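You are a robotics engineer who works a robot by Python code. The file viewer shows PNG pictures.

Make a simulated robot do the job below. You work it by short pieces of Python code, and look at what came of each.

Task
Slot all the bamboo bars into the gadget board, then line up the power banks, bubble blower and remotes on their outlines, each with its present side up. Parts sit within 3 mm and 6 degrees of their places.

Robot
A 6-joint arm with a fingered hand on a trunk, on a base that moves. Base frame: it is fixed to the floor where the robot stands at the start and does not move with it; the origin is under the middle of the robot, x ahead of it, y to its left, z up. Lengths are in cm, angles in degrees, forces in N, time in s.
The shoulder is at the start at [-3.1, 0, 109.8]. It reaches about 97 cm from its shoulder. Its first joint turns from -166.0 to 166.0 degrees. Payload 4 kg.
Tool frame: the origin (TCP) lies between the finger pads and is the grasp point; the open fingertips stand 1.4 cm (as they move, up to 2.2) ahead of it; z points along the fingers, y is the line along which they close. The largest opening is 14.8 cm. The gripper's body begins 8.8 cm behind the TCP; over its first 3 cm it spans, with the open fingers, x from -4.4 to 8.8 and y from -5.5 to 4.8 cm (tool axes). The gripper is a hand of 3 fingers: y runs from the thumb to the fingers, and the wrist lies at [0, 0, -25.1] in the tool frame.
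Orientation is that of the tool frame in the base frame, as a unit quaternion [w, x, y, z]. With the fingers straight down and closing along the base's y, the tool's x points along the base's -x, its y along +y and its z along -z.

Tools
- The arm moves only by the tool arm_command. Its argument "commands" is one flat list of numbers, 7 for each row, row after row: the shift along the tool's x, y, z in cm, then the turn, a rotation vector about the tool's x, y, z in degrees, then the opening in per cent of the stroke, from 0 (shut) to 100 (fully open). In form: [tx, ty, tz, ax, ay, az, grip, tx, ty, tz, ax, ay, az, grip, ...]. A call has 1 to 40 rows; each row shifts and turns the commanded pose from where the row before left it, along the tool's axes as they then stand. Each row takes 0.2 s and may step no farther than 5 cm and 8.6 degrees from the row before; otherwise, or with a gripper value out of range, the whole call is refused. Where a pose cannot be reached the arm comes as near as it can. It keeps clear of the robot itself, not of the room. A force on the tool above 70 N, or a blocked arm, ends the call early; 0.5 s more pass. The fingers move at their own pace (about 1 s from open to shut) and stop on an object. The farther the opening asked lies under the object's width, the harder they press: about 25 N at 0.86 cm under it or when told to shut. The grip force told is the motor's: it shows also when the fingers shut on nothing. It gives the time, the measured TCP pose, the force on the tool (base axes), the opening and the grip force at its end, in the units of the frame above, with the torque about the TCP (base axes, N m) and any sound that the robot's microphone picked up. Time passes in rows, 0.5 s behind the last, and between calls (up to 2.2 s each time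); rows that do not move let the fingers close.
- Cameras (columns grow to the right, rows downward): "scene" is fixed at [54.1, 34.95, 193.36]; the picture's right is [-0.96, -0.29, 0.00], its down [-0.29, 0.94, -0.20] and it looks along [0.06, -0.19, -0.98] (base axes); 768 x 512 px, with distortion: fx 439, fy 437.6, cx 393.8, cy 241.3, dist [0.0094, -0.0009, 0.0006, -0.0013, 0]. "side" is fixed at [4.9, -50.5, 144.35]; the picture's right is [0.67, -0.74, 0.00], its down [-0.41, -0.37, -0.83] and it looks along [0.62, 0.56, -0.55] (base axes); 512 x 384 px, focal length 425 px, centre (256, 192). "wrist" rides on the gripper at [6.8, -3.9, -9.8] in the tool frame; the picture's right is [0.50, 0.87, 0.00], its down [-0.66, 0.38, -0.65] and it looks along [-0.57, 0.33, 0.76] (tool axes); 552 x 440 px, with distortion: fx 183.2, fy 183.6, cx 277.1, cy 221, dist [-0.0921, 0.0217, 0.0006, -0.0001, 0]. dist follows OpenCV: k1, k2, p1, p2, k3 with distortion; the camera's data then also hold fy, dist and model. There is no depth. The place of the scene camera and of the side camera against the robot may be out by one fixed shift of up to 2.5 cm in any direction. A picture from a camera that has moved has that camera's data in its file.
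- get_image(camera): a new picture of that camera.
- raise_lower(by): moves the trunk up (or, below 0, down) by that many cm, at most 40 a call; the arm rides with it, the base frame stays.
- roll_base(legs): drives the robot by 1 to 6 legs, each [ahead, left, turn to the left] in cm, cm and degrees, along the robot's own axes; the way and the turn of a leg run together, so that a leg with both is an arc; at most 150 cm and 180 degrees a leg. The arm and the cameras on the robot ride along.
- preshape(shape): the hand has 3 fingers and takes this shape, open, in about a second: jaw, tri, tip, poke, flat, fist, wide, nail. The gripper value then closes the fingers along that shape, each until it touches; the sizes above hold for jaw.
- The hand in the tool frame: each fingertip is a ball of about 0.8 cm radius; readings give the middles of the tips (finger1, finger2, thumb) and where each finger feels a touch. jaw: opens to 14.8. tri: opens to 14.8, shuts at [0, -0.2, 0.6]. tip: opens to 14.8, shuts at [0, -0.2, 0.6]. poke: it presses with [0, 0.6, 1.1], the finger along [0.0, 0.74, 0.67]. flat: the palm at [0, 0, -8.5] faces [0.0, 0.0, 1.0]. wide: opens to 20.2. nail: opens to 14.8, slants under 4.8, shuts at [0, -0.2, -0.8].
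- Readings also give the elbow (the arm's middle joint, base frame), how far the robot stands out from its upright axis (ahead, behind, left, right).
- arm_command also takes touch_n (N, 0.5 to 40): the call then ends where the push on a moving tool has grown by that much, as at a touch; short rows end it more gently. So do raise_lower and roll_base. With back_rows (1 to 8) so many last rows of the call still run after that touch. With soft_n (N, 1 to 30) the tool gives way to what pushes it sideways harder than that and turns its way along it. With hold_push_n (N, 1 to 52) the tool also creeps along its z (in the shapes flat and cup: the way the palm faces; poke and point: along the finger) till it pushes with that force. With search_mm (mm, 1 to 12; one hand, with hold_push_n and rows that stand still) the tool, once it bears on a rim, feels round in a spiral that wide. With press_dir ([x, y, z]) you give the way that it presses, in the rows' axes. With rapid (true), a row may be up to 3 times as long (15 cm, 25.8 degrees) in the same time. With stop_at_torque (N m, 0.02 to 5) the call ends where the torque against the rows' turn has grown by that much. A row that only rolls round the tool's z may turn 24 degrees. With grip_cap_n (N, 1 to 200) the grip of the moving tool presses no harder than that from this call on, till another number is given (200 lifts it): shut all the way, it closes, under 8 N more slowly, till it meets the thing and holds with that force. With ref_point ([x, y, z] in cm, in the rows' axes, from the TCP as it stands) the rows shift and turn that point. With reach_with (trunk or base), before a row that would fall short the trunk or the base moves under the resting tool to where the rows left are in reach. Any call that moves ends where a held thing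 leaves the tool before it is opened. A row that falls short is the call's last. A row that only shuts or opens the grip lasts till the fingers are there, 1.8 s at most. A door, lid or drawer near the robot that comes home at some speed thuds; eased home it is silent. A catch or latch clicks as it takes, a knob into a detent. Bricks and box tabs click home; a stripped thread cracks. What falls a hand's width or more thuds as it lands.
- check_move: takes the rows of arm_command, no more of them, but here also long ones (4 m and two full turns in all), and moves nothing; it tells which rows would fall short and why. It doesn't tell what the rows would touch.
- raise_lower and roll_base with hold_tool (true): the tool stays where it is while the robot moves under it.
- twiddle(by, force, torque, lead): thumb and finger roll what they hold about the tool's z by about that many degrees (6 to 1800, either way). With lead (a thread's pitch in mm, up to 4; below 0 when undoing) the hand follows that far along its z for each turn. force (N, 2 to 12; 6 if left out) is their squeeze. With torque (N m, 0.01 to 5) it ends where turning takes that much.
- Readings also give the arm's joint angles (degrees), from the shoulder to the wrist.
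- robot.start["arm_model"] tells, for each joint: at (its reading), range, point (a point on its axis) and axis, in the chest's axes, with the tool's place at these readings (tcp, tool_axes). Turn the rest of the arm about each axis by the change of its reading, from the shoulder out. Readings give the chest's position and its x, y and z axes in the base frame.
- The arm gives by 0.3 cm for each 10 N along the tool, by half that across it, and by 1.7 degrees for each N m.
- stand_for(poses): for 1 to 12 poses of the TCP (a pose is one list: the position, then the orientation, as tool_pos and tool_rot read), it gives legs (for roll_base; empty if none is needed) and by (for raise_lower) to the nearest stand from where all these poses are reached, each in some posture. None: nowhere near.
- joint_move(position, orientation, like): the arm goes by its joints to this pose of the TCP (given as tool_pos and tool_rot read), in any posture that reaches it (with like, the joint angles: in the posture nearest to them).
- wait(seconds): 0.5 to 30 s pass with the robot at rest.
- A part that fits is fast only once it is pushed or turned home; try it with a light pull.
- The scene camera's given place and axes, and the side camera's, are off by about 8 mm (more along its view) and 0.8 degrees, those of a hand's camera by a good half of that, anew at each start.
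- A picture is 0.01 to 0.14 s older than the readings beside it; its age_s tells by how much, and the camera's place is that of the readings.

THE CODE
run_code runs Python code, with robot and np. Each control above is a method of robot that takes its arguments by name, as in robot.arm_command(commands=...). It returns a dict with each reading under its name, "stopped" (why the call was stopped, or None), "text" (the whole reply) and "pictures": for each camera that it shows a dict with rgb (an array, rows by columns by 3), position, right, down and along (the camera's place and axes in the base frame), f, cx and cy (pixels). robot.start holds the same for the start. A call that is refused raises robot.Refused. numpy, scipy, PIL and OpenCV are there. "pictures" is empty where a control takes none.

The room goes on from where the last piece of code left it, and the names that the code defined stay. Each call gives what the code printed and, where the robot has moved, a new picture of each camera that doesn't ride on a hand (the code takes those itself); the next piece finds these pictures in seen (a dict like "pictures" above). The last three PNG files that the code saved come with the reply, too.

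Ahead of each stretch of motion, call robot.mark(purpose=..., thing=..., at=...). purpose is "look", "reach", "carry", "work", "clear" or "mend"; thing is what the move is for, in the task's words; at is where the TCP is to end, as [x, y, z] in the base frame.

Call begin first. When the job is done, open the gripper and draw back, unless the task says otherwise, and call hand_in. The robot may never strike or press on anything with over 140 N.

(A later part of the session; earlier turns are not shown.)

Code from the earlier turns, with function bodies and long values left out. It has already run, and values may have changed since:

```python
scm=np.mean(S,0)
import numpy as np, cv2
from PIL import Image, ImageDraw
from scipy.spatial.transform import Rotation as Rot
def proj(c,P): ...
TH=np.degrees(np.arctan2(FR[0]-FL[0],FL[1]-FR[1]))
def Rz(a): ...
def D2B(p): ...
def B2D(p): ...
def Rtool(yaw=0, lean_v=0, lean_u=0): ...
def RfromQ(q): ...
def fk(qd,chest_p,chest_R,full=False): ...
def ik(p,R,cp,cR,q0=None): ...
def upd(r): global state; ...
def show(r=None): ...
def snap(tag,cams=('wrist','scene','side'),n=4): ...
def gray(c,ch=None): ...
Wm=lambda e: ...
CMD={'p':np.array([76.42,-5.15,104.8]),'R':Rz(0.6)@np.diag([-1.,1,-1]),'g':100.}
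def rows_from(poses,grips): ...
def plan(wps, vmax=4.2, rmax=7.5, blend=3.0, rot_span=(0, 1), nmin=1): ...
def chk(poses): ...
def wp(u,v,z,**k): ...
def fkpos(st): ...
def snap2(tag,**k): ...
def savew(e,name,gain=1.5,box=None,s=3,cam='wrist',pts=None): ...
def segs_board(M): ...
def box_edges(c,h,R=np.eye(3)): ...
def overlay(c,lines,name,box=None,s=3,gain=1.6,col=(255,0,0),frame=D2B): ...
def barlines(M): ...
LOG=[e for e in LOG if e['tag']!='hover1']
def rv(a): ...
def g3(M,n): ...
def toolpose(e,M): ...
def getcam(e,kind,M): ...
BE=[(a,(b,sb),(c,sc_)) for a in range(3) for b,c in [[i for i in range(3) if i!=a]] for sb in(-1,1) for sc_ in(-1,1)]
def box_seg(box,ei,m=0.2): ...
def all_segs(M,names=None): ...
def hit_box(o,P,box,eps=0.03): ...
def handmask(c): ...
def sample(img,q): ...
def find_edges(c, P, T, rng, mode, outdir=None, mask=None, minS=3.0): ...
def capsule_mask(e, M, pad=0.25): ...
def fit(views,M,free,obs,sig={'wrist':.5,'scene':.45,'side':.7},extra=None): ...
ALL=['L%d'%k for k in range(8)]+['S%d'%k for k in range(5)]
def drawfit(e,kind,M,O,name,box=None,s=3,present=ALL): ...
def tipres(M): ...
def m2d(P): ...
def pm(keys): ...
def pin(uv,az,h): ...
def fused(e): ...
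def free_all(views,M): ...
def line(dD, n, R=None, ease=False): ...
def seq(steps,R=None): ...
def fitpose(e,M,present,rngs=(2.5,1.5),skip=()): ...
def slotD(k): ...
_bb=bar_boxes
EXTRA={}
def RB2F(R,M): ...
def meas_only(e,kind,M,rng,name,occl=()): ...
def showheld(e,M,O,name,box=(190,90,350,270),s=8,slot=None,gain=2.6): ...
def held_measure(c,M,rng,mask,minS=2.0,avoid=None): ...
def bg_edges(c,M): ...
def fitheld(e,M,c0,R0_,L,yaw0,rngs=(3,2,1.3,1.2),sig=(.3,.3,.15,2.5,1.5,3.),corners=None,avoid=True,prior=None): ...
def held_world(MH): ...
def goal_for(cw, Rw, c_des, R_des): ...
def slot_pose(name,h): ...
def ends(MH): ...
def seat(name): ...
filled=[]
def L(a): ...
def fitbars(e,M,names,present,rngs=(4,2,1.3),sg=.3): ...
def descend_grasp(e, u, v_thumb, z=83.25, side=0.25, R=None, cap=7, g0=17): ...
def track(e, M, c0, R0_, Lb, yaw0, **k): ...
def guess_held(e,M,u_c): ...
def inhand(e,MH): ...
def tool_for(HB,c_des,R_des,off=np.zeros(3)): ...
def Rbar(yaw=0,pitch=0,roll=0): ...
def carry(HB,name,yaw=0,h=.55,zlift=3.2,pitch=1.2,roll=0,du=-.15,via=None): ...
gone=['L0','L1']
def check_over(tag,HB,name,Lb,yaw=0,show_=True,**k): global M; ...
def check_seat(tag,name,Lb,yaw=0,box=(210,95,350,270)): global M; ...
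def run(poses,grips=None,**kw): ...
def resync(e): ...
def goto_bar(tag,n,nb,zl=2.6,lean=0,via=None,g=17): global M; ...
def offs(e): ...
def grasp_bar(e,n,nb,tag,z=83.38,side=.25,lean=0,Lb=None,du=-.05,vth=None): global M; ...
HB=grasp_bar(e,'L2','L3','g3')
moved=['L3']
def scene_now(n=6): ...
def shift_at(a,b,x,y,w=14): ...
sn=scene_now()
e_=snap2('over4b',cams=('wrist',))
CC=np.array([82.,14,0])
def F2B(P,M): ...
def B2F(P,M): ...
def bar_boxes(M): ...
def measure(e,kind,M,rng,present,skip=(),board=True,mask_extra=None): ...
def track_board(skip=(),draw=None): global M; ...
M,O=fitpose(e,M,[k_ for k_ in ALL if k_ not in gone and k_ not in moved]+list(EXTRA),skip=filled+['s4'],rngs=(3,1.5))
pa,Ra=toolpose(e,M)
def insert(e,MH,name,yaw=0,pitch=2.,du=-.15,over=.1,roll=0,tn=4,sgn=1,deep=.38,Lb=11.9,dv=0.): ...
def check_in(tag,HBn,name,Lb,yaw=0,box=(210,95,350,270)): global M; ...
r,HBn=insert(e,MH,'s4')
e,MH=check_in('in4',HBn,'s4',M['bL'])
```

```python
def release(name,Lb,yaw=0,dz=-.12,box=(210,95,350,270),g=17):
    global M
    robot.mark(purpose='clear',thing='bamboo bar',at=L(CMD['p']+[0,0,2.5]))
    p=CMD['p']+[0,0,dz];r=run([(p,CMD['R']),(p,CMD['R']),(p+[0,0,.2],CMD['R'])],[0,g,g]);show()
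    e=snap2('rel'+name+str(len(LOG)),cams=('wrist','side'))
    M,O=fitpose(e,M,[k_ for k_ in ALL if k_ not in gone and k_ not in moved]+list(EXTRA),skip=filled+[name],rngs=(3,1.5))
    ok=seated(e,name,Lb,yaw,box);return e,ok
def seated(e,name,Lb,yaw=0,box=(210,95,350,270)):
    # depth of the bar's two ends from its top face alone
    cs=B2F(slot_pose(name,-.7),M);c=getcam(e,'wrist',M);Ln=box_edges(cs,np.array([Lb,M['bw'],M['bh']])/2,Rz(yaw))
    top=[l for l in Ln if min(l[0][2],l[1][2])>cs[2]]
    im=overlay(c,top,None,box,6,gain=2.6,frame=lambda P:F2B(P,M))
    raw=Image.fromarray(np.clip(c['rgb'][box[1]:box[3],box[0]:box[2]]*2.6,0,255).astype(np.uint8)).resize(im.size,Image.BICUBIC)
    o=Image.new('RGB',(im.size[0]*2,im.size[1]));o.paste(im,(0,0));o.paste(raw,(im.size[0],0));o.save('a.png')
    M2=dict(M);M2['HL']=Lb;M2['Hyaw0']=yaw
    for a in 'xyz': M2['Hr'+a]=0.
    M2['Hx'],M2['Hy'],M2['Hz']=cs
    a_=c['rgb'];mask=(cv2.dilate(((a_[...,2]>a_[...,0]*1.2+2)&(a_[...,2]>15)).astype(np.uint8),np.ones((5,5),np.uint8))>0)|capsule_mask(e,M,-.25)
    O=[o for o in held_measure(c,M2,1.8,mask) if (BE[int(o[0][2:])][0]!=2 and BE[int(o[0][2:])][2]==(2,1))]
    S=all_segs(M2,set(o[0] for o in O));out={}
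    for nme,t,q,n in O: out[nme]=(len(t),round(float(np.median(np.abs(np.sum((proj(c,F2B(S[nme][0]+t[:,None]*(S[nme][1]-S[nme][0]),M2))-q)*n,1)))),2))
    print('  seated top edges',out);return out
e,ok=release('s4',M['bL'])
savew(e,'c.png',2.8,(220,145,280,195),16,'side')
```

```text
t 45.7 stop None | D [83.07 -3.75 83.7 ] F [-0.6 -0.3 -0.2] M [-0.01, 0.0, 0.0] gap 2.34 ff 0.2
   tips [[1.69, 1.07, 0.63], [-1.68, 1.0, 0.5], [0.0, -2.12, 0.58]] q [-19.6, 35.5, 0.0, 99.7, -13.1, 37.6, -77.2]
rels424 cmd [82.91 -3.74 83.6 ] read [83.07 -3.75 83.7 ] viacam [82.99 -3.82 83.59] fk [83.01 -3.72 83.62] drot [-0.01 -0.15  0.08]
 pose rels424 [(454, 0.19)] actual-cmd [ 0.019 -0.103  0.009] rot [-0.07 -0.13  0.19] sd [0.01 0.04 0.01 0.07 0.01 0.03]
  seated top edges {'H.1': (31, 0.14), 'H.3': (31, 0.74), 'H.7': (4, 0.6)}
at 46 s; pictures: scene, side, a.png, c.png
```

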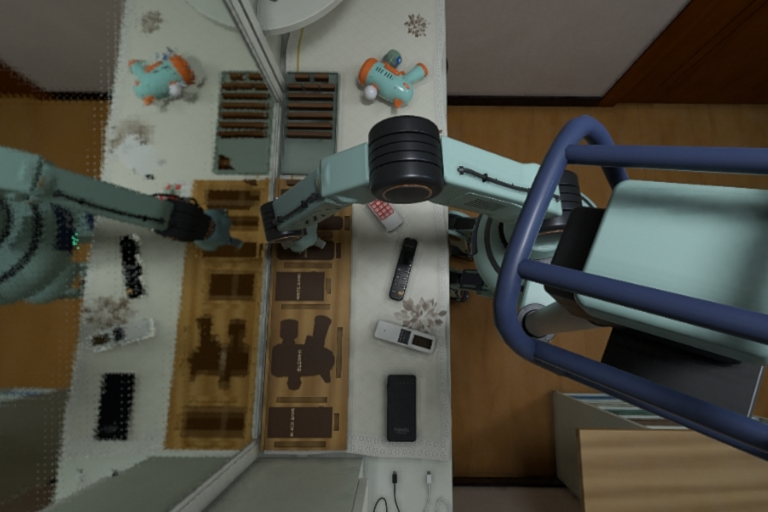

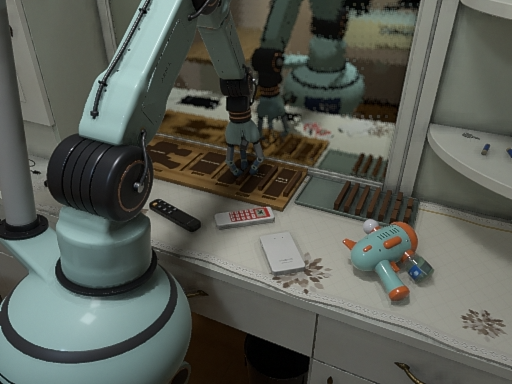

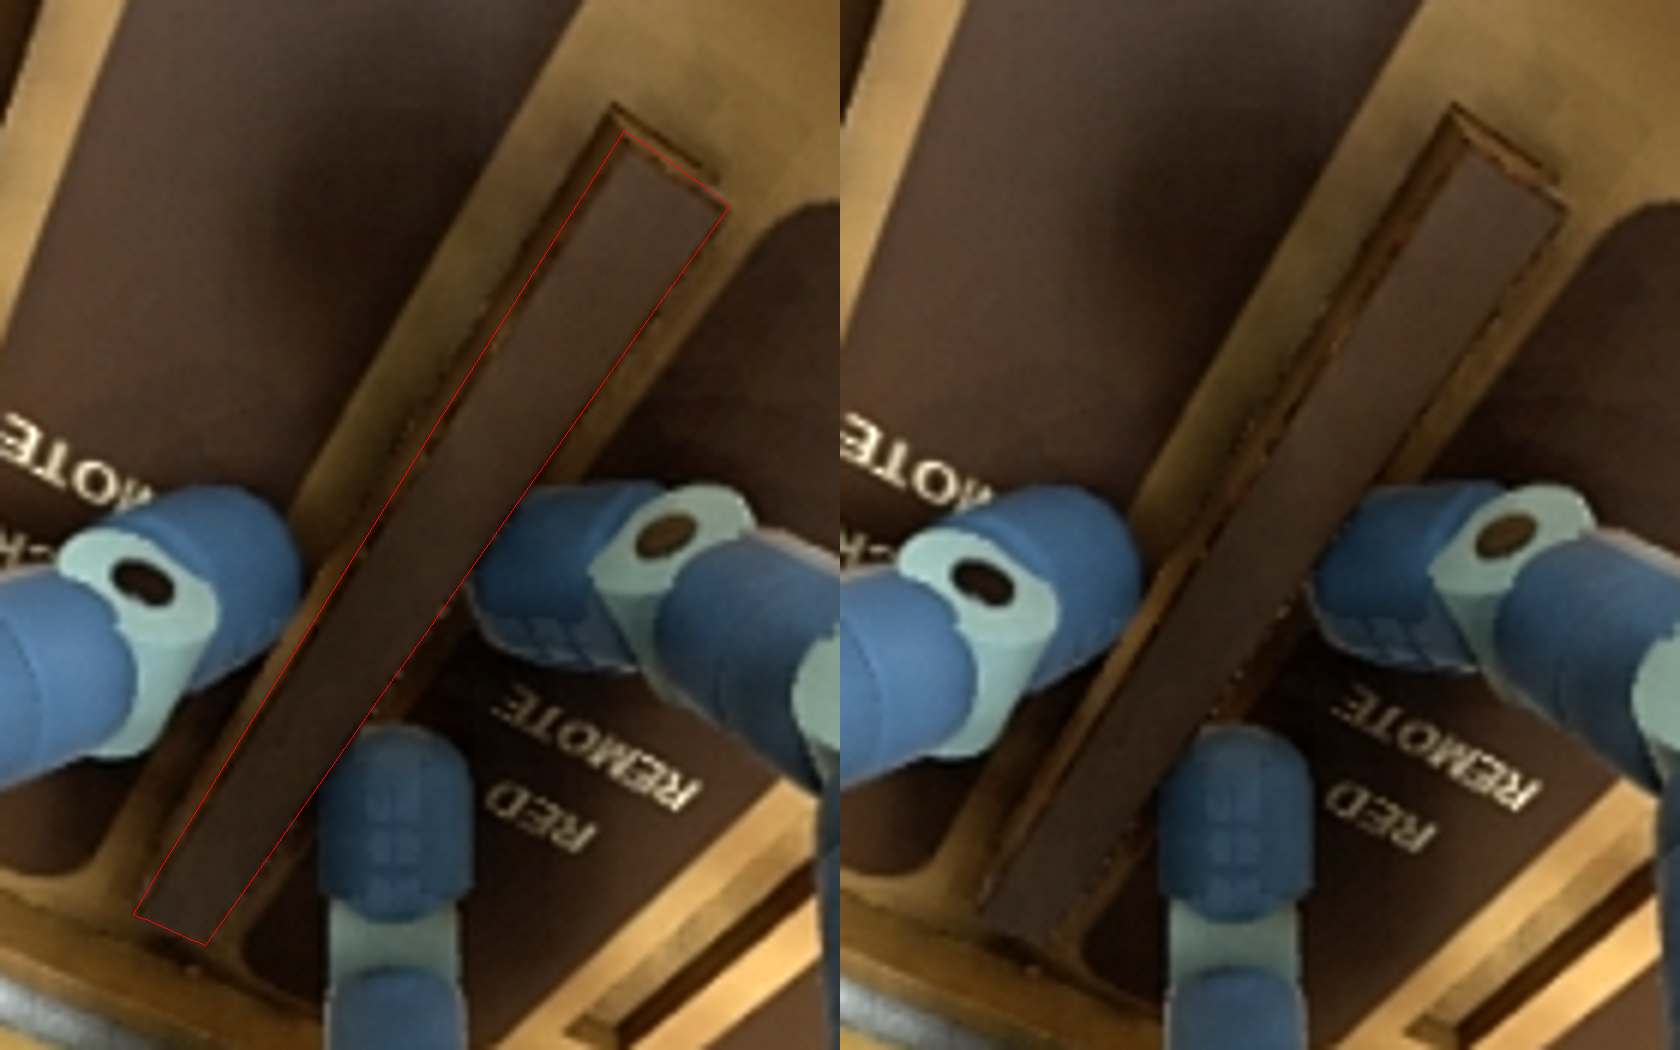

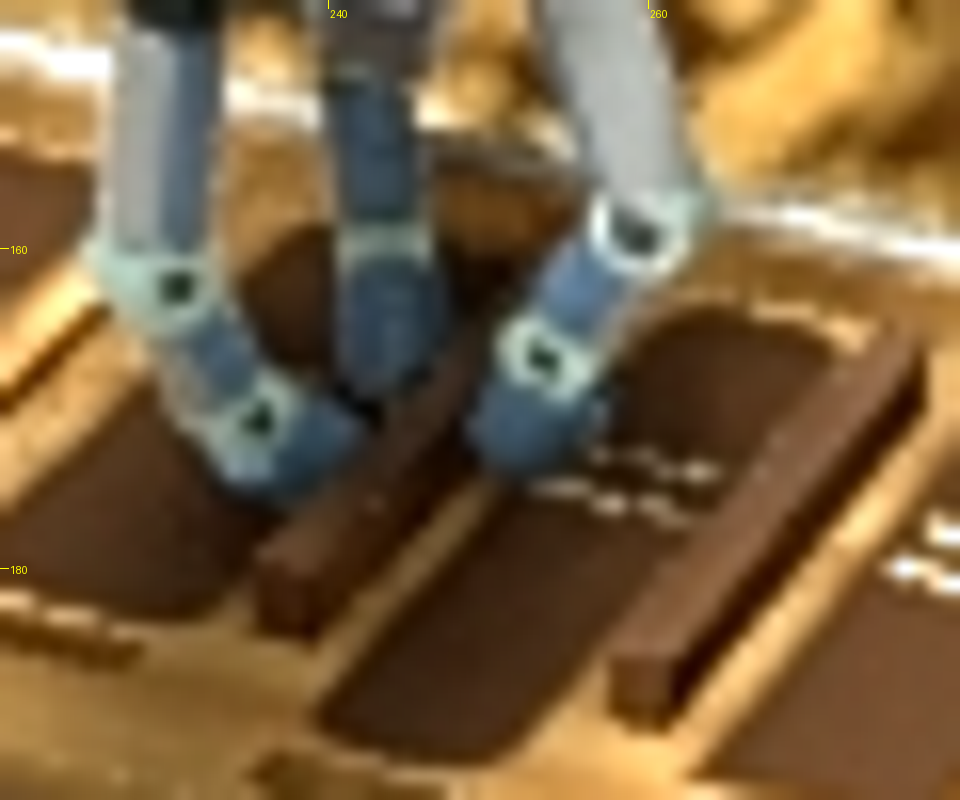

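```python
seat('s4');resync(e)
def goto_bar(tag,n,nb,zl=2.4,lean=0,via=None,g=17,zt=86.3):
    global M
    b=B2D(F2B(bar_boxes(M)[n][0],M));c0=B2D(CMD['p']);yw=M['yawT']+M['tyaw']
    ps=plan([(D2B(c0+[0,0,zl]),CMD['R'])]+(via or [])+[wp(b[0]-.05,b[1]+.5,zt,yaw=yw,lean_v=lean),wp(b[0]-.05,b[1]+.5,84.9,yaw=yw,lean_v=lean)],blend=1.8);ps+=[ps[-1]]*2;print(len(ps),chk(ps))
    robot.mark(purpose='reach',thing='bamboo bar',at=L(D2B([b[0],b[1]+.6,83.4])))
    r=run(ps,g);show()
    track_board()
    e=snap2(tag,cams=('wrist','side'))
    pres=[k for k in ALL if k not in gone and k not in [n]+nb]+list(EXTRA)
    M,O=fitpose(e,M,pres,skip=filled,rngs=(3.5,2,1.4))
    M,O2=fitbars(e,M,[n]+nb,pres)
    drawfit(e,'wrist',M,O+O2,'c.png',(60,20,500,300),3)
    return e
M['bdv3']=-.25
e=goto_bar('hov4','L3',['L4'])
HB=grasp_bar(e,'L3','L4','g4')
moved=['L4']
if HB is not None:
    r=carry(HB,'s3',pitch=2);show()
    e,MH,OH=check_over('over3',HB,'s3',M['bL'])
```

```text
12 every row is in reach
t 48.2 stop None | D [ 84.01 -31.14  85.02] F [-0.3 -0.4 -0.4] M [-0.06, 0.02, -0.01] gap 2.38 ff 0.0
   tips [[1.69, 1.07, 0.63], [-1.78, 1.01, 0.56], [0.0, -2.12, 0.58]] q [10.3, 42.0, 0.0, 81.6, 1.8, 48.0, -117.8]
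 board [(543, 0.13)] Fx 0.101 Fy -0.065 dyaw 0.330 [0.012 0.012 0.032]
hov4 cmd [ 84.03 -31.29  84.9 ] read [ 84.01 -31.14  85.02] viacam [ 83.96 -31.04  85.05] fk [ 84.01 -30.97  85.  ] drot [-0.15  0.21  0.09]
 pose hov4 [(859, 0.17)] actual-cmd [-0.018  0.19   0.158] rot [-0.15  0.45  0.08] sd [0.01 0.03 0.01 0.05 0.01 0.01]
 bars [(86, 0.28)] {'bdu3': (0.01, 0.04), 'bdv3': (-0.27, 0.01), 'bdy3': (-0.9, 0.17), 'bdu4': (0.01, 0.06), 'bdv4': (0.07, 0.03), 'bdy4': (0.41, 0.41)}
t 49.8 stop None | D [ 84.19 -30.67  83.43] F [0.3 0.  0. ] M [0.03, -0.03, 0.03] gap 2.38 ff 0.0
   tips [[1.69, 1.07, 0.63], [-1.78, 1.01, 0.56], [0.0, -2.12, 0.58]] q [10.0, 43.2, 0.0, 82.2, 2.1, 45.7, -117.3]
t 51.1 stop None | D [ 84.2  -30.68  83.44] F [-0.9 -0.1 -0.3] M [-0.04, 0.01, 0.02] gap 1.24 ff 6.8
   tips [[0.77, 0.74, 0.39], [-0.67, 0.71, 0.51], [0.02, -1.65, 0.59]] q [10.0, 43.2, 0.0, 82.2, 2.1, 45.7, -117.3]
[[0.7, 0.15, 0.34], [-0.52, 0.17, 0.44], [-0.01, -1.1, 0.65]]
g4 cmd [ 84.04 -30.65  83.38] read [ 84.2  -30.68  83.44] viacam [ 84.05 -30.67  83.37] fk [ 84.18 -30.63  83.45] drot [-0.08 -0.24 -0.18]
 pose g4 [(709, 0.17)] actual-cmd [ 0.14  -0.095  0.058] rot [-0.17 -0.08 -0.17] sd [0.01 0.03 0.01 0.05 0.   0.01]
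score 72 held [(103, 0.31)] c [ 83.549 -31.049  81.837] roll,pitch,yaw [ 2.59 -1.91 -1.28] sd [0.02 0.02 0.07 0.71 0.76 0.24] [('H.0', 26), ('H.1', 33), ('H.3', 25), ('H.4', 6), ('H.7', 4), ('H.9', 3), ('H.10', 6)]
in hand [ 0.09 -0.35  1.6 ]
14 every row is in reach
t 54.0 stop None | D [82.78  4.04 84.93] F [ 0.  -0.3 -0.7] M [-0.03, -0.03, -0.01] gap 1.3 ff 7.0
   tips [[0.77, 0.74, 0.39], [-0.56, 0.73, 0.4], [0.02, -1.65, 0.59]] q [-26.7, 36.7, 0.0, 95.0, -8.4, 44.8, -74.3]
over3 cmd [82.78  3.8  84.9 ] read [82.78  4.04 84.93] viacam [82.59  3.91 84.93] fk [82.7   3.98 84.89] drot [ 0.21  0.   -0.17]
 pose over3 [(581, 0.19)] actual-cmd [-0.184 -0.016  0.   ] rot [ 0.09  0.06 -0.2 ] sd [0.01 0.03 0.01 0.07 0.01 0.02]
score 54 held [(74, 0.31)] c [82.204  3.416 83.355] roll,pitch,yaw [1.41 0.68 0.39] sd [0.02 0.02 0.05 0.61 0.6  0.19] [('H.0', 13), ('H.1', 25), ('H.3', 23), ('H.4', 3), ('H.7', 4), ('H.9', 2), ('H.10', 4)]
  off slot [-0.352 -0.068  0.532] predicted [-0.352 -0.058  0.5  ] [ 0.09  2.06 -0.19]
at 54 s; pictures: scene, side, c.png, b.png, a.png
```

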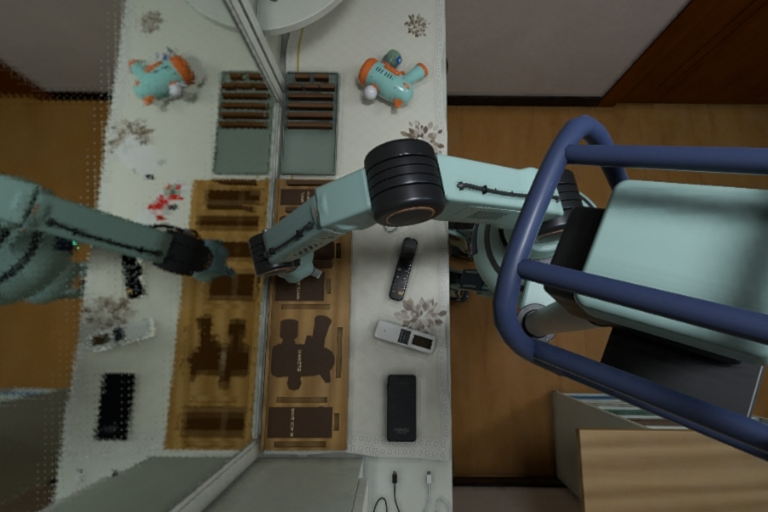

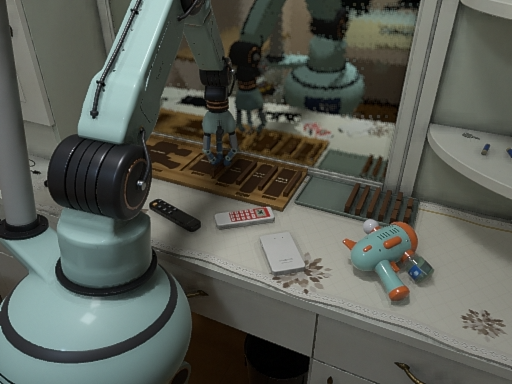

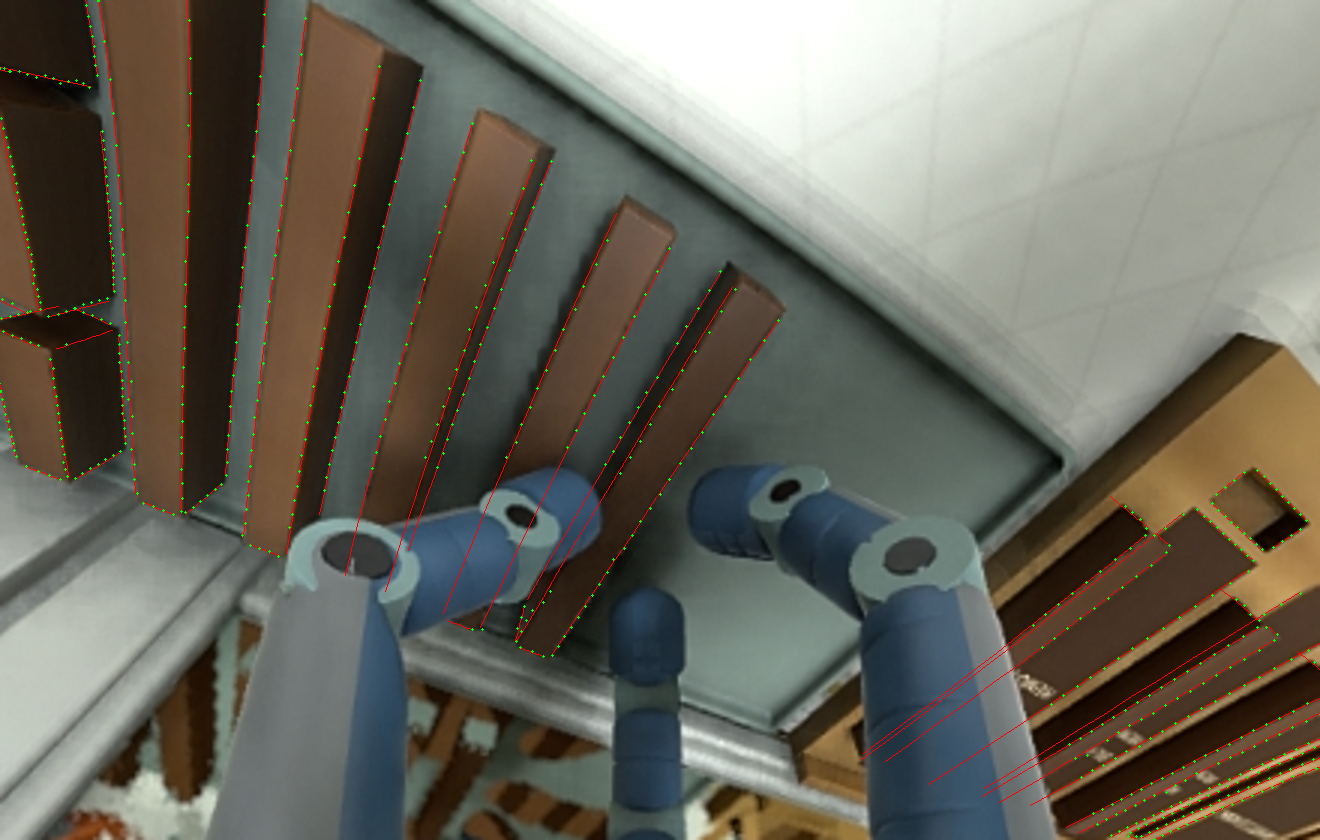

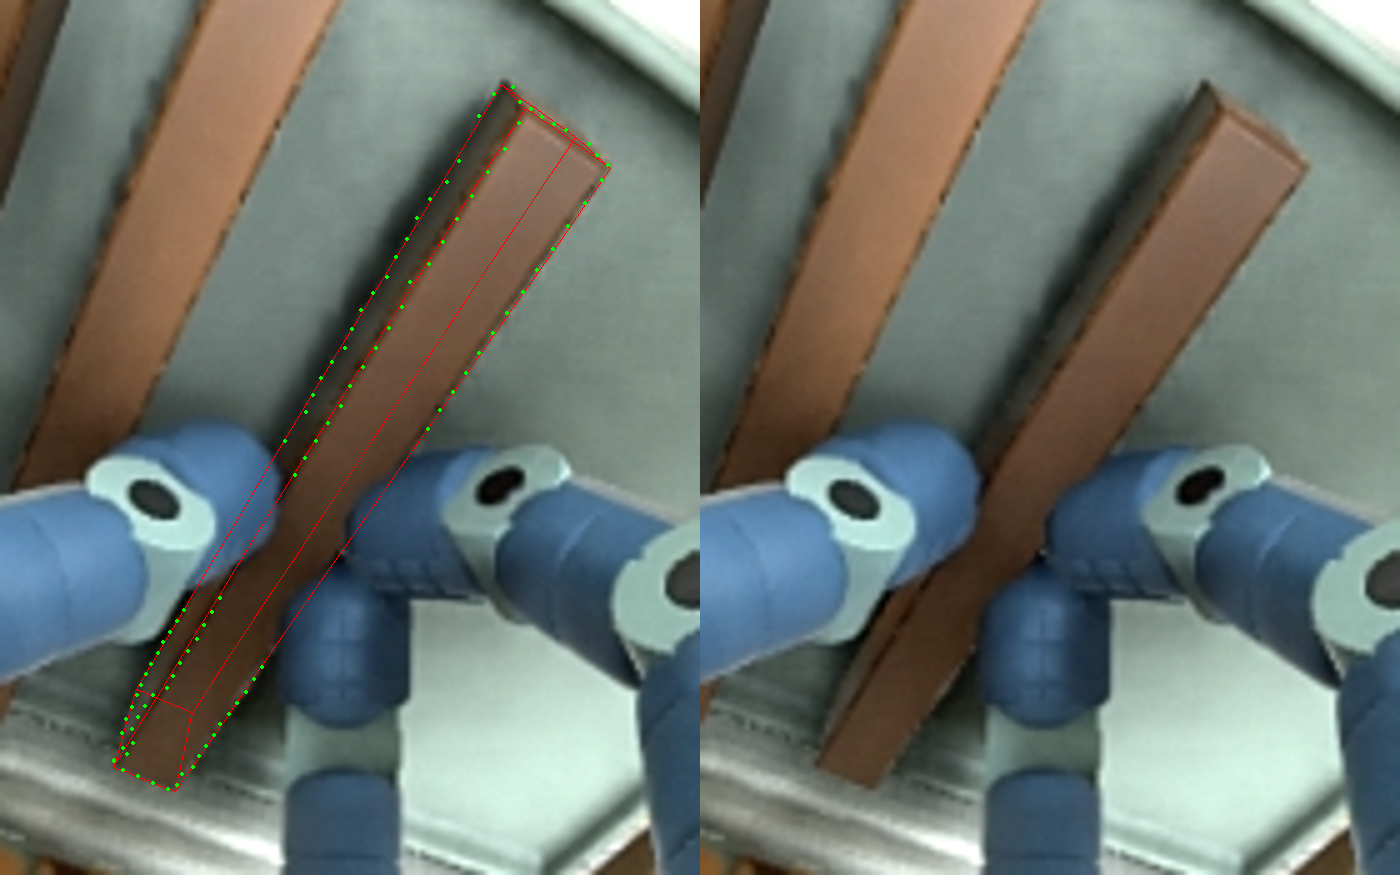

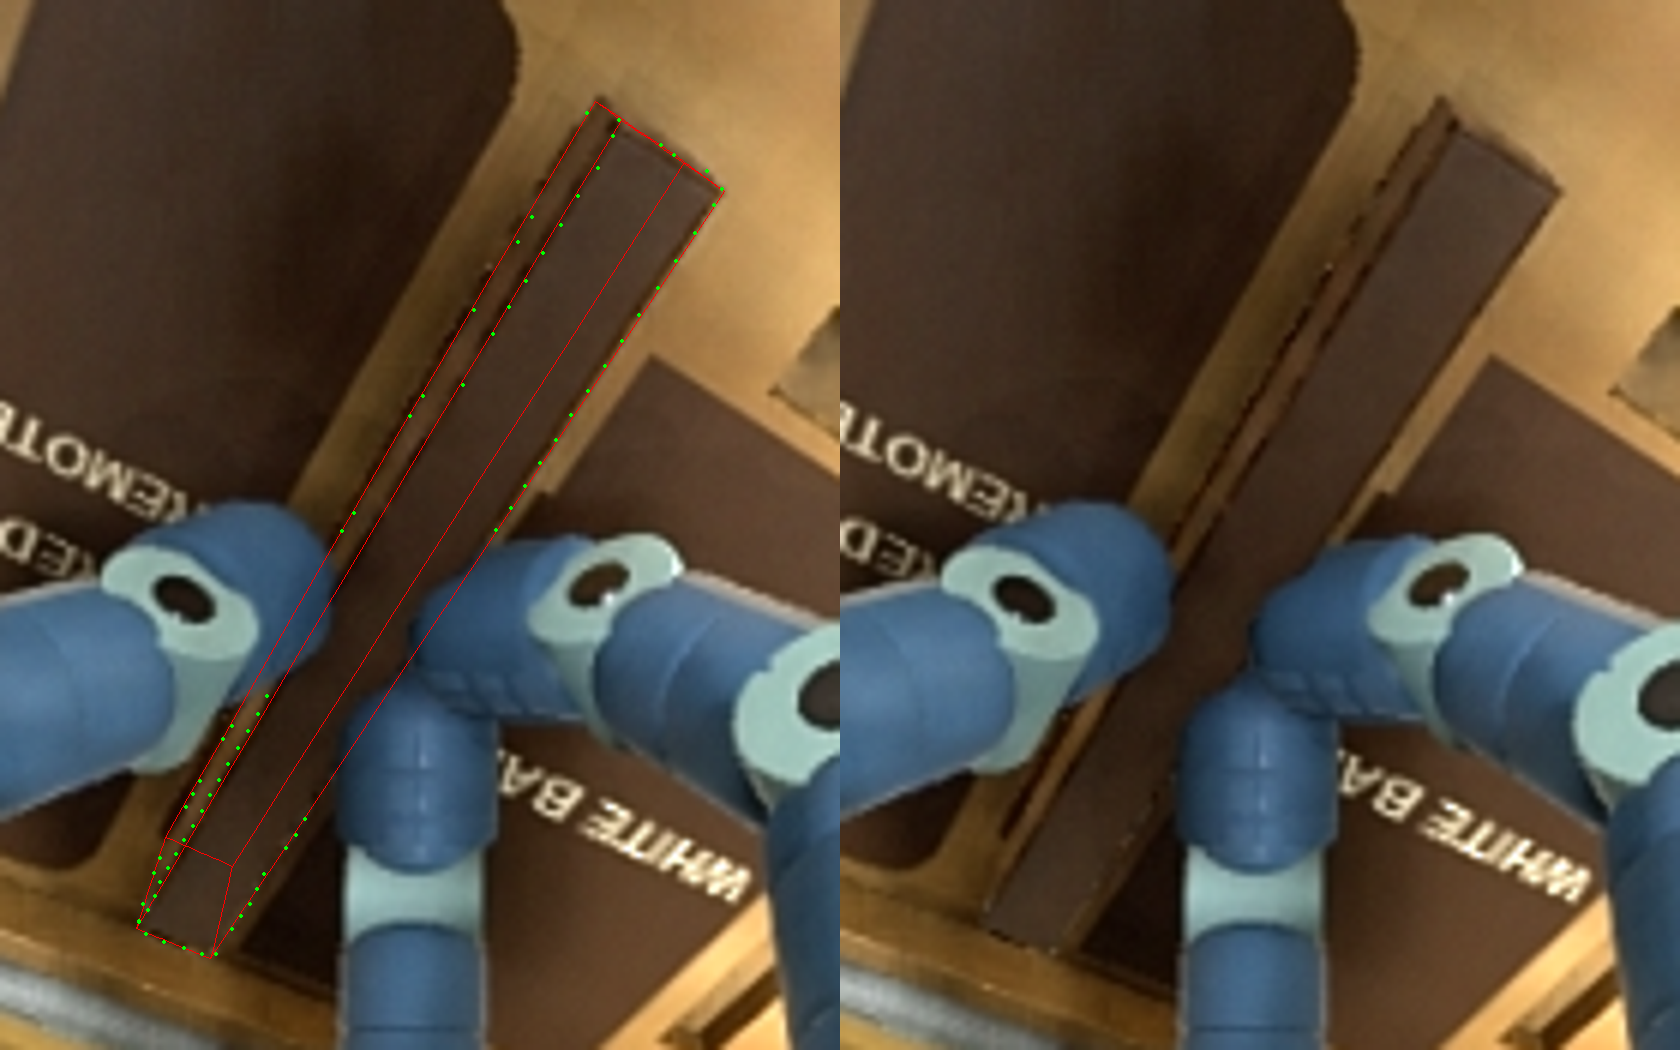

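```python
eg=[x_ for x_ in LOG if x_['tag']=='g4'][0]
def fit_grasp(eg,u_c,Lb,yaw0=0):
    c0,R0_=guess_held(eg,M,u_c);R0_=R0_@rv([0,.6,0])
    MHg,OHg=track(eg,M,c0,R0_,Lb,0,sig=(.3,.2,.04,1.5,.5,3),avoid=False,rngs=(2,1.3,1.2),dys=(0,-1.5,1.5))
    return MHg,OHg
MHg,OHg=fit_grasp(eg,83.7,M['bL']);showheld(eg,MHg,OHg,'b.png',s=10,box=(285,100,345,160))
HB=inhand(eg,MHg);print(HB[0])
pa,Ra=toolpose(e,M)
MH,OH=track(e,M,B2F(pa+Ra@HB[0],M),RB2F(Ra@HB[1],M),M['bL'],0,sig=(.15,.1,.05,1.,.7,2.),rngs=(1.6,1.2,1.0),dys=(0,-1.2,1.2))
print(g3(MH,'H')-B2F(slot_pose('s3',0),M));showheld(e,MH,OH,'a.png',s=6,box=(210,95,350,270))
```

```text
score 77 held [(98, 0.26)] c [ 83.6   -31.113  82.018] roll,pitch,yaw [ 3.66  0.72 -0.56] sd [0.01 0.01 0.03 0.65 0.3  0.16] [('H.0', 25), ('H.1', 25), ('H.3', 25), ('H.4', 6), ('H.5', 2), ('H.7', 4), ('H.9', 4), ('H.10', 7)]
[ 0.03320379 -0.41245919  1.42107695]
score 75 held [(84, 0.23)] c [82.256  3.353 83.547] roll,pitch,yaw [2.32 3.45 1.2 ] sd [0.01 0.01 0.04 0.6  0.37 0.15] [('H.0', 10), ('H.1', 33), ('H.3', 25), ('H.4', 6), ('H.5', 2), ('H.7', 4), ('H.10', 4)]
[-0.30049571 -0.13016104  0.7229768 ]
at 54 s; pictures: b.png, a.png
```

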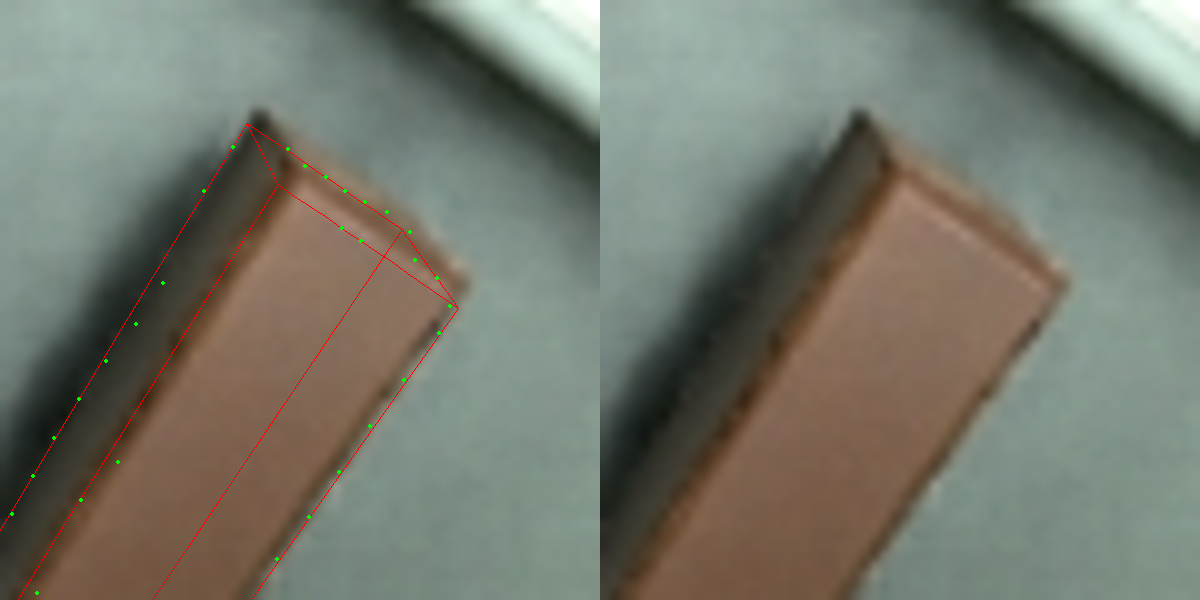

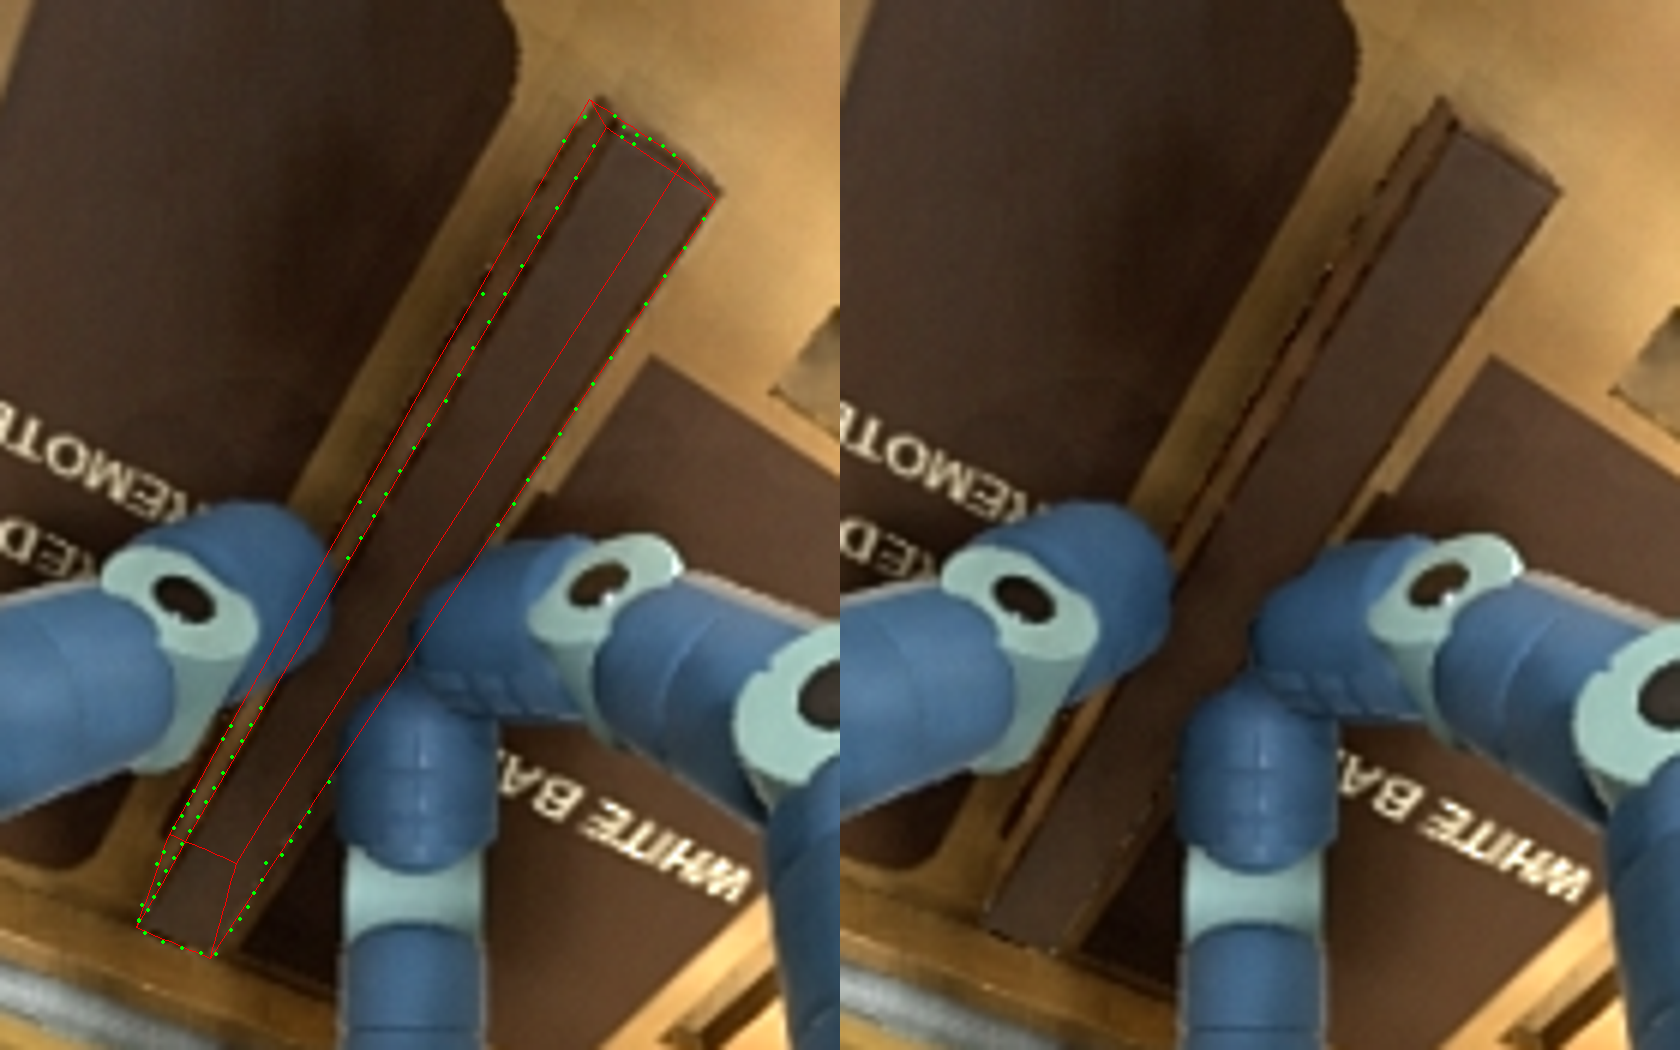

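```python
def held_measure(c,M,rng,mask,minS=2.0,avoid=None):
    b=bar_boxes(M)['H'];oD=B2F(c['position'],M);O=[];SC_=0
    for ei,(a,(f1,s1),(f2,s2)) in enumerate(BE):
        loc=(oD-b[0])@b[2];v1=s1*loc[f1]-b[1][f1];v2=s2*loc[f2]-b[1][f2]
        if v1<=0 and v2<=0: continue
        A,Bp=box_seg(b,ei,.15);dist=np.linalg.norm(oD-(A+Bp)/2);inner=v1>0 and v2>0
        thin=(v1>0 and v1/dist*2*b[1][f2]*c['f']/dist<2.5) or (v2>0 and v2/dist*2*b[1][f1]*c['f']/dist<2.5)
        if inner and (thin or a!=0): continue
        qa=proj(c,F2B(np.array([A,Bp]),M));n=int(np.clip(np.linalg.norm(qa[0]-qa[1])/(4 if inner else 2),2,40));t=np.linspace(0,1,n);P=A+t[:,None]*(Bp-A)
        ok,q,nn,st=find_edges(c,F2B(P,M),Rz(TH+M['yaw'])@((Bp-A)/np.linalg.norm(Bp-A)),rng,'rgb',None,mask,minS)
        if avoid is not None and not inner: ok&=~avoid[q[:,1].round().astype(int).clip(0,avoid.shape[0]-1),q[:,0].round().astype(int).clip(0,avoid.shape[1]-1)]
        if ok.any(): O.append(('H.%d'%ei,t[ok],q[ok],nn[ok],st[ok]))
    return O
def track(e,M,c0,R0_,Lb,yaw0,dys=(0,-1.5,1.5),dus=(0,-.15,.15),**k):
    import io,contextlib;best=None
    for dy in dys:
      for du in dus:
        with contextlib.redirect_stdout(io.StringIO()) as s_:
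            MH,OH=fitheld(e,M,c0+R0_[:,0]*du,Rz(dy)@R0_,Lb,yaw0,**k)
        c=getcam(e,'wrist',MH);S=all_segs(MH,set(o[0] for o in OH));sc_=0
        for nme,t,q,n,st in OH:
            r_=np.sum((proj(c,F2B(S[nme][0]+t[:,None]*(S[nme][1]-S[nme][0]),MH))-q)*n,1);sc_+=(np.exp(-.5*(r_/.4)**2)*np.sqrt(np.minimum(st,20)/8)).sum()*(1 if BE[int(nme[2:])][0]==0 else 2)
        if best is None or sc_>best[0]: best=(sc_,MH,OH,s_.getvalue())
    print('score %.0f'%best[0],best[3].strip());return best[1],best[2]
MHg,OHg=fit_grasp(eg,83.6,M['bL']);showheld(eg,MHg,OHg,'b.png',s=10,box=(285,100,345,160))
HB=inhand(eg,MHg);print(HB[0])
MH,OH=track(e,M,B2F(pa+Ra@HB[0],M),RB2F(Ra@HB[1],M),M['bL'],0,sig=(.15,.1,.05,1.,.7,2.),rngs=(1.6,1.2,1.0),dys=(0,-1.2,1.2),dus=(0,-.08,.08))
print(g3(MH,'H')-B2F(slot_pose('s3',0),M));showheld(e,MH,OH,'a.png',s=6,box=(210,95,350,270))
```

```text
score 84 held [(93, 0.26)] c [ 83.499 -31.115  82.044] roll,pitch,yaw [ 3.63  0.22 -0.69] sd [0.01 0.01 0.03 0.66 0.35 0.16] [('H.0', 24), ('H.1', 24), ('H.3', 26), ('H.4', 4), ('H.7', 4), ('H.9', 4), ('H.10', 7)]
[ 0.13464719 -0.41663522  1.39501742]
score 91 held [(85, 0.2)] c [82.159  3.344 83.592] roll,pitch,yaw [2.56 3.32 1.11] sd [0.01 0.01 0.04 0.6  0.44 0.16] [('H.0', 14), ('H.1', 31), ('H.3', 25), ('H.4', 5), ('H.7', 3), ('H.9', 3), ('H.10', 4)]
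[-0.39782022 -0.13954565  0.76870888]
at 54 s; pictures: b.png, a.png
```

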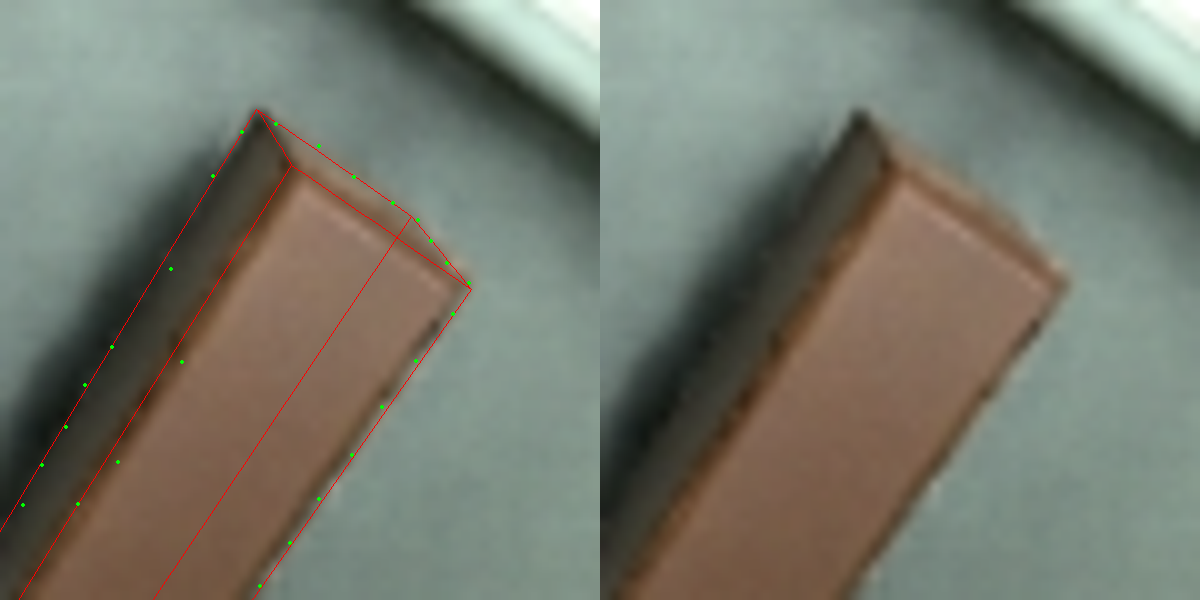

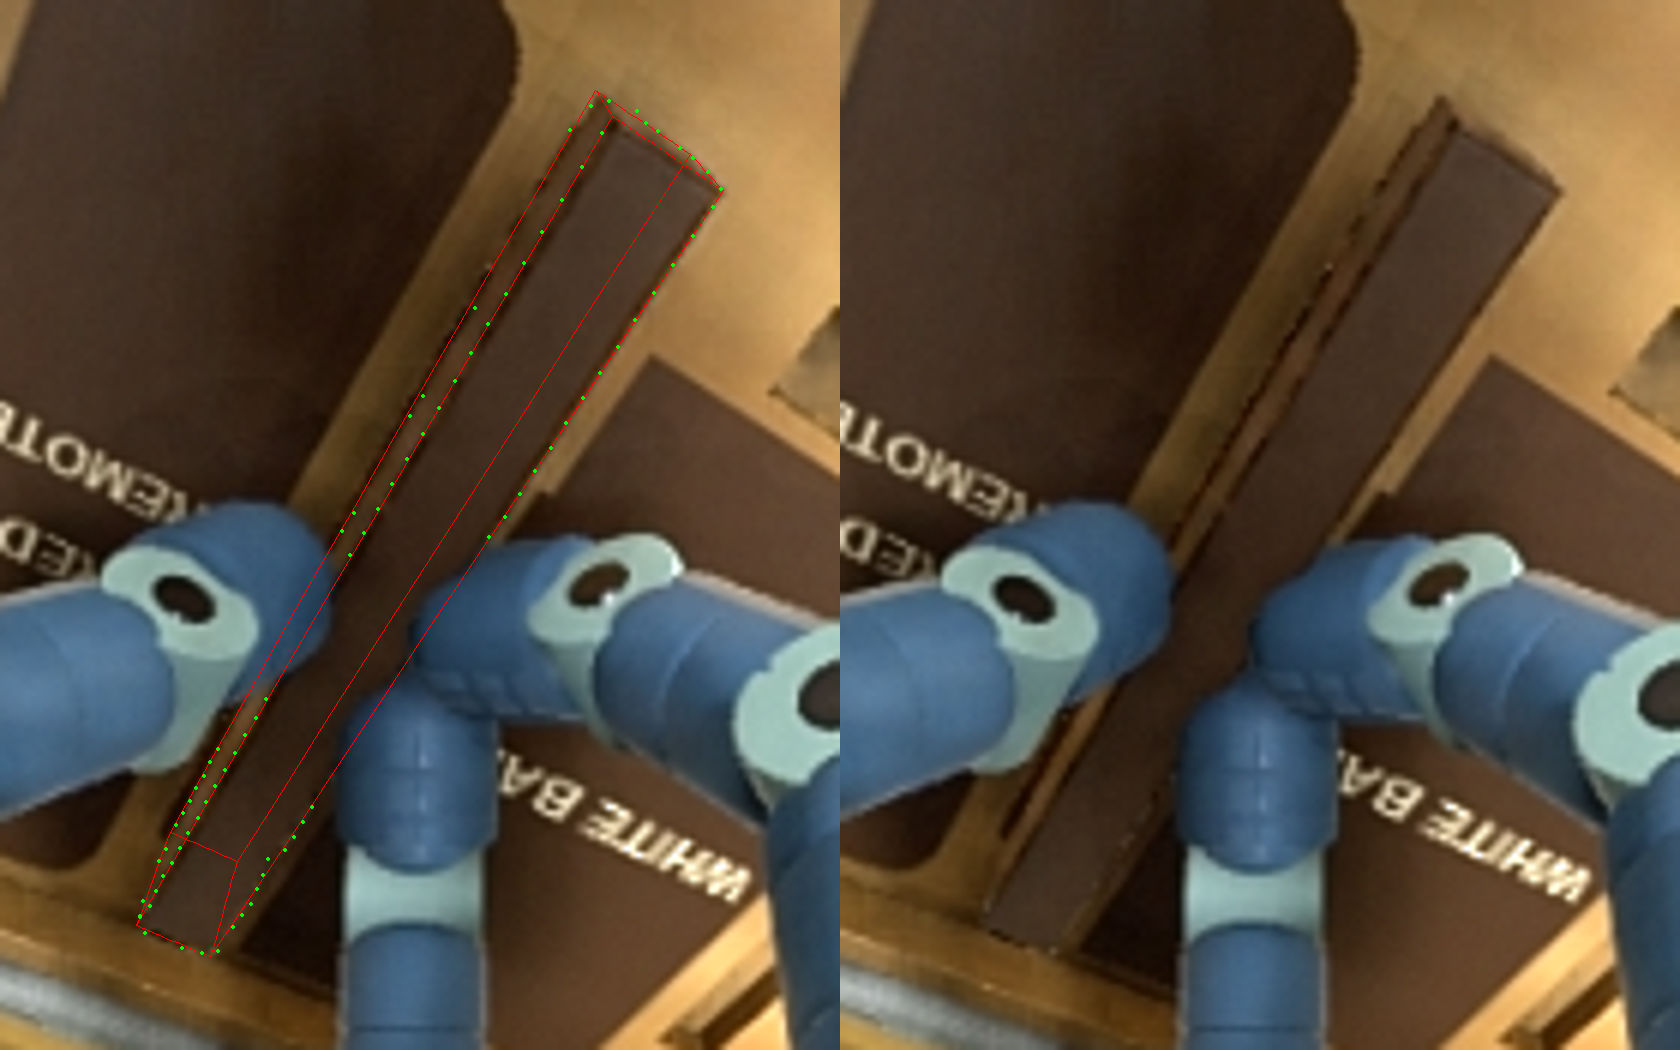

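```python
def grasp_bar(e,n,nb,tag,z=83.33,side=.25,lean=0,Lb=None,du=-.05,vth=None):
    global M
    resync(e);B=bar_boxes(M);b1=m2d(B[n][0]);Lb=Lb or M['bL']
    if vth is None: vth=(b1[1]+m2d(B[nb][0])[1])/2+.04
    vth=max(vth,b1[1]-M['bw']/2-.85)
    yw=M['yaw']+np.degrees(np.arctan2(B[n][2][1,0],B[n][2][0,0]))
    r=descend_grasp(e,b1[0]+du,vth,z=z,side=side,R=Rtool(yaw=yw,lean_v=lean));show()
    if r['stopped']: return None
    r=run([(CMD['p'],CMD['R'])]*3,0);show();print(r.get('touch'))
    e=snap2(tag,cams=('wrist',))
    M,O=fitpose(e,M,[k for k in ALL if k not in gone and k not in(n,nb)]+list(EXTRA),skip=filled,rngs=(3,1.5))
    resync(e);MH,OH=fit_grasp(e,B[n][0][0],Lb)
    showheld(e,MH,OH,'b.png',s=5,box=(210,95,350,270))
    HB=inhand(e,MH);print('in hand',np.round(HB[0],2));gone.append(n);return HB
def check_over(tag,HB,name,Lb,yaw=0,box=(210,95,350,270),**k):
    global M
    e=snap2(tag,cams=('wrist','side'))
    M,O=fitpose(e,M,[k_ for k_ in ALL if k_ not in gone and k_ not in moved]+list(EXTRA),skip=filled+[name],rngs=(3.5,2,1.4))
    pa,Ra=toolpose(e,M);kw=dict(sig=(.15,.1,.05,1.,.7,2.),rngs=(1.6,1.2,1.0),dys=(0,-1.2,1.2),dus=(0,-.08,.08));kw.update(k)
    MH,OH=track(e,M,B2F(pa+Ra@HB[0],M),RB2F(Ra@HB[1],M),Lb,yaw,**kw)
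    sp=B2F(slot_pose(name,0),M);print('  off slot',np.round(g3(MH,'H')-sp,3),'predicted',np.round(B2F(pa+Ra@HB[0],M)-sp,3),np.round(np.degrees(Rot.from_matrix(Rz(-yaw)@RB2F(Ra@HB[1],M)).as_rotvec()),2))
    showheld(e,MH,OH,'a.png',s=6,box=box)
    return e,MH,OH
r,HBn=insert(e,MH,'s3',deep=.45)
e,MH=check_in('in3',HBn,'s3',M['bL'])
```

```text
t 56.2 stop None | D [83.12  4.04 83.71] F [0.2 0.2 0. ] M [0.0, 0.01, 0.01] gap 1.28 ff 6.9
   tips [[0.77, 0.74, 0.39], [-0.56, 0.73, 0.4], [0.02, -1.65, 0.59]] q [-27.9, 37.5, 0.0, 96.2, -13.2, 41.3, -68.1]
[[0.58, 0.28, 0.4], [-0.46, 0.37, 0.49], [0.02, -1.07, 0.65]]
in3 cmd [83.    3.99 83.66] read [83.12  4.04 83.71] viacam [82.95  4.   83.7 ] fk [83.1   4.09 83.7 ] drot [ 0.34 -0.2   0.11]
 pose in3 [(503, 0.21)] actual-cmd [-0.049 -0.086  0.087] rot [ 0.34 -0.12  0.04] sd [0.01 0.04 0.01 0.07 0.01 0.02]
score 99 held [(101, 0.24)] c [82.509  3.416 82.534] roll,pitch,yaw [1.78 1.5  0.22] sd [0.01 0.01 0.06 0.6  0.7  0.17] [('H.0', 26), ('H.1', 29), ('H.3', 25), ('H.4', 7), ('H.7', 5), ('H.9', 3), ('H.10', 6)]
  end -1 [-0.072 -0.061 -0.133]
  end 1 [-0.076 -0.01  -0.444]
at 56 s; pictures: scene, side, a.png
```

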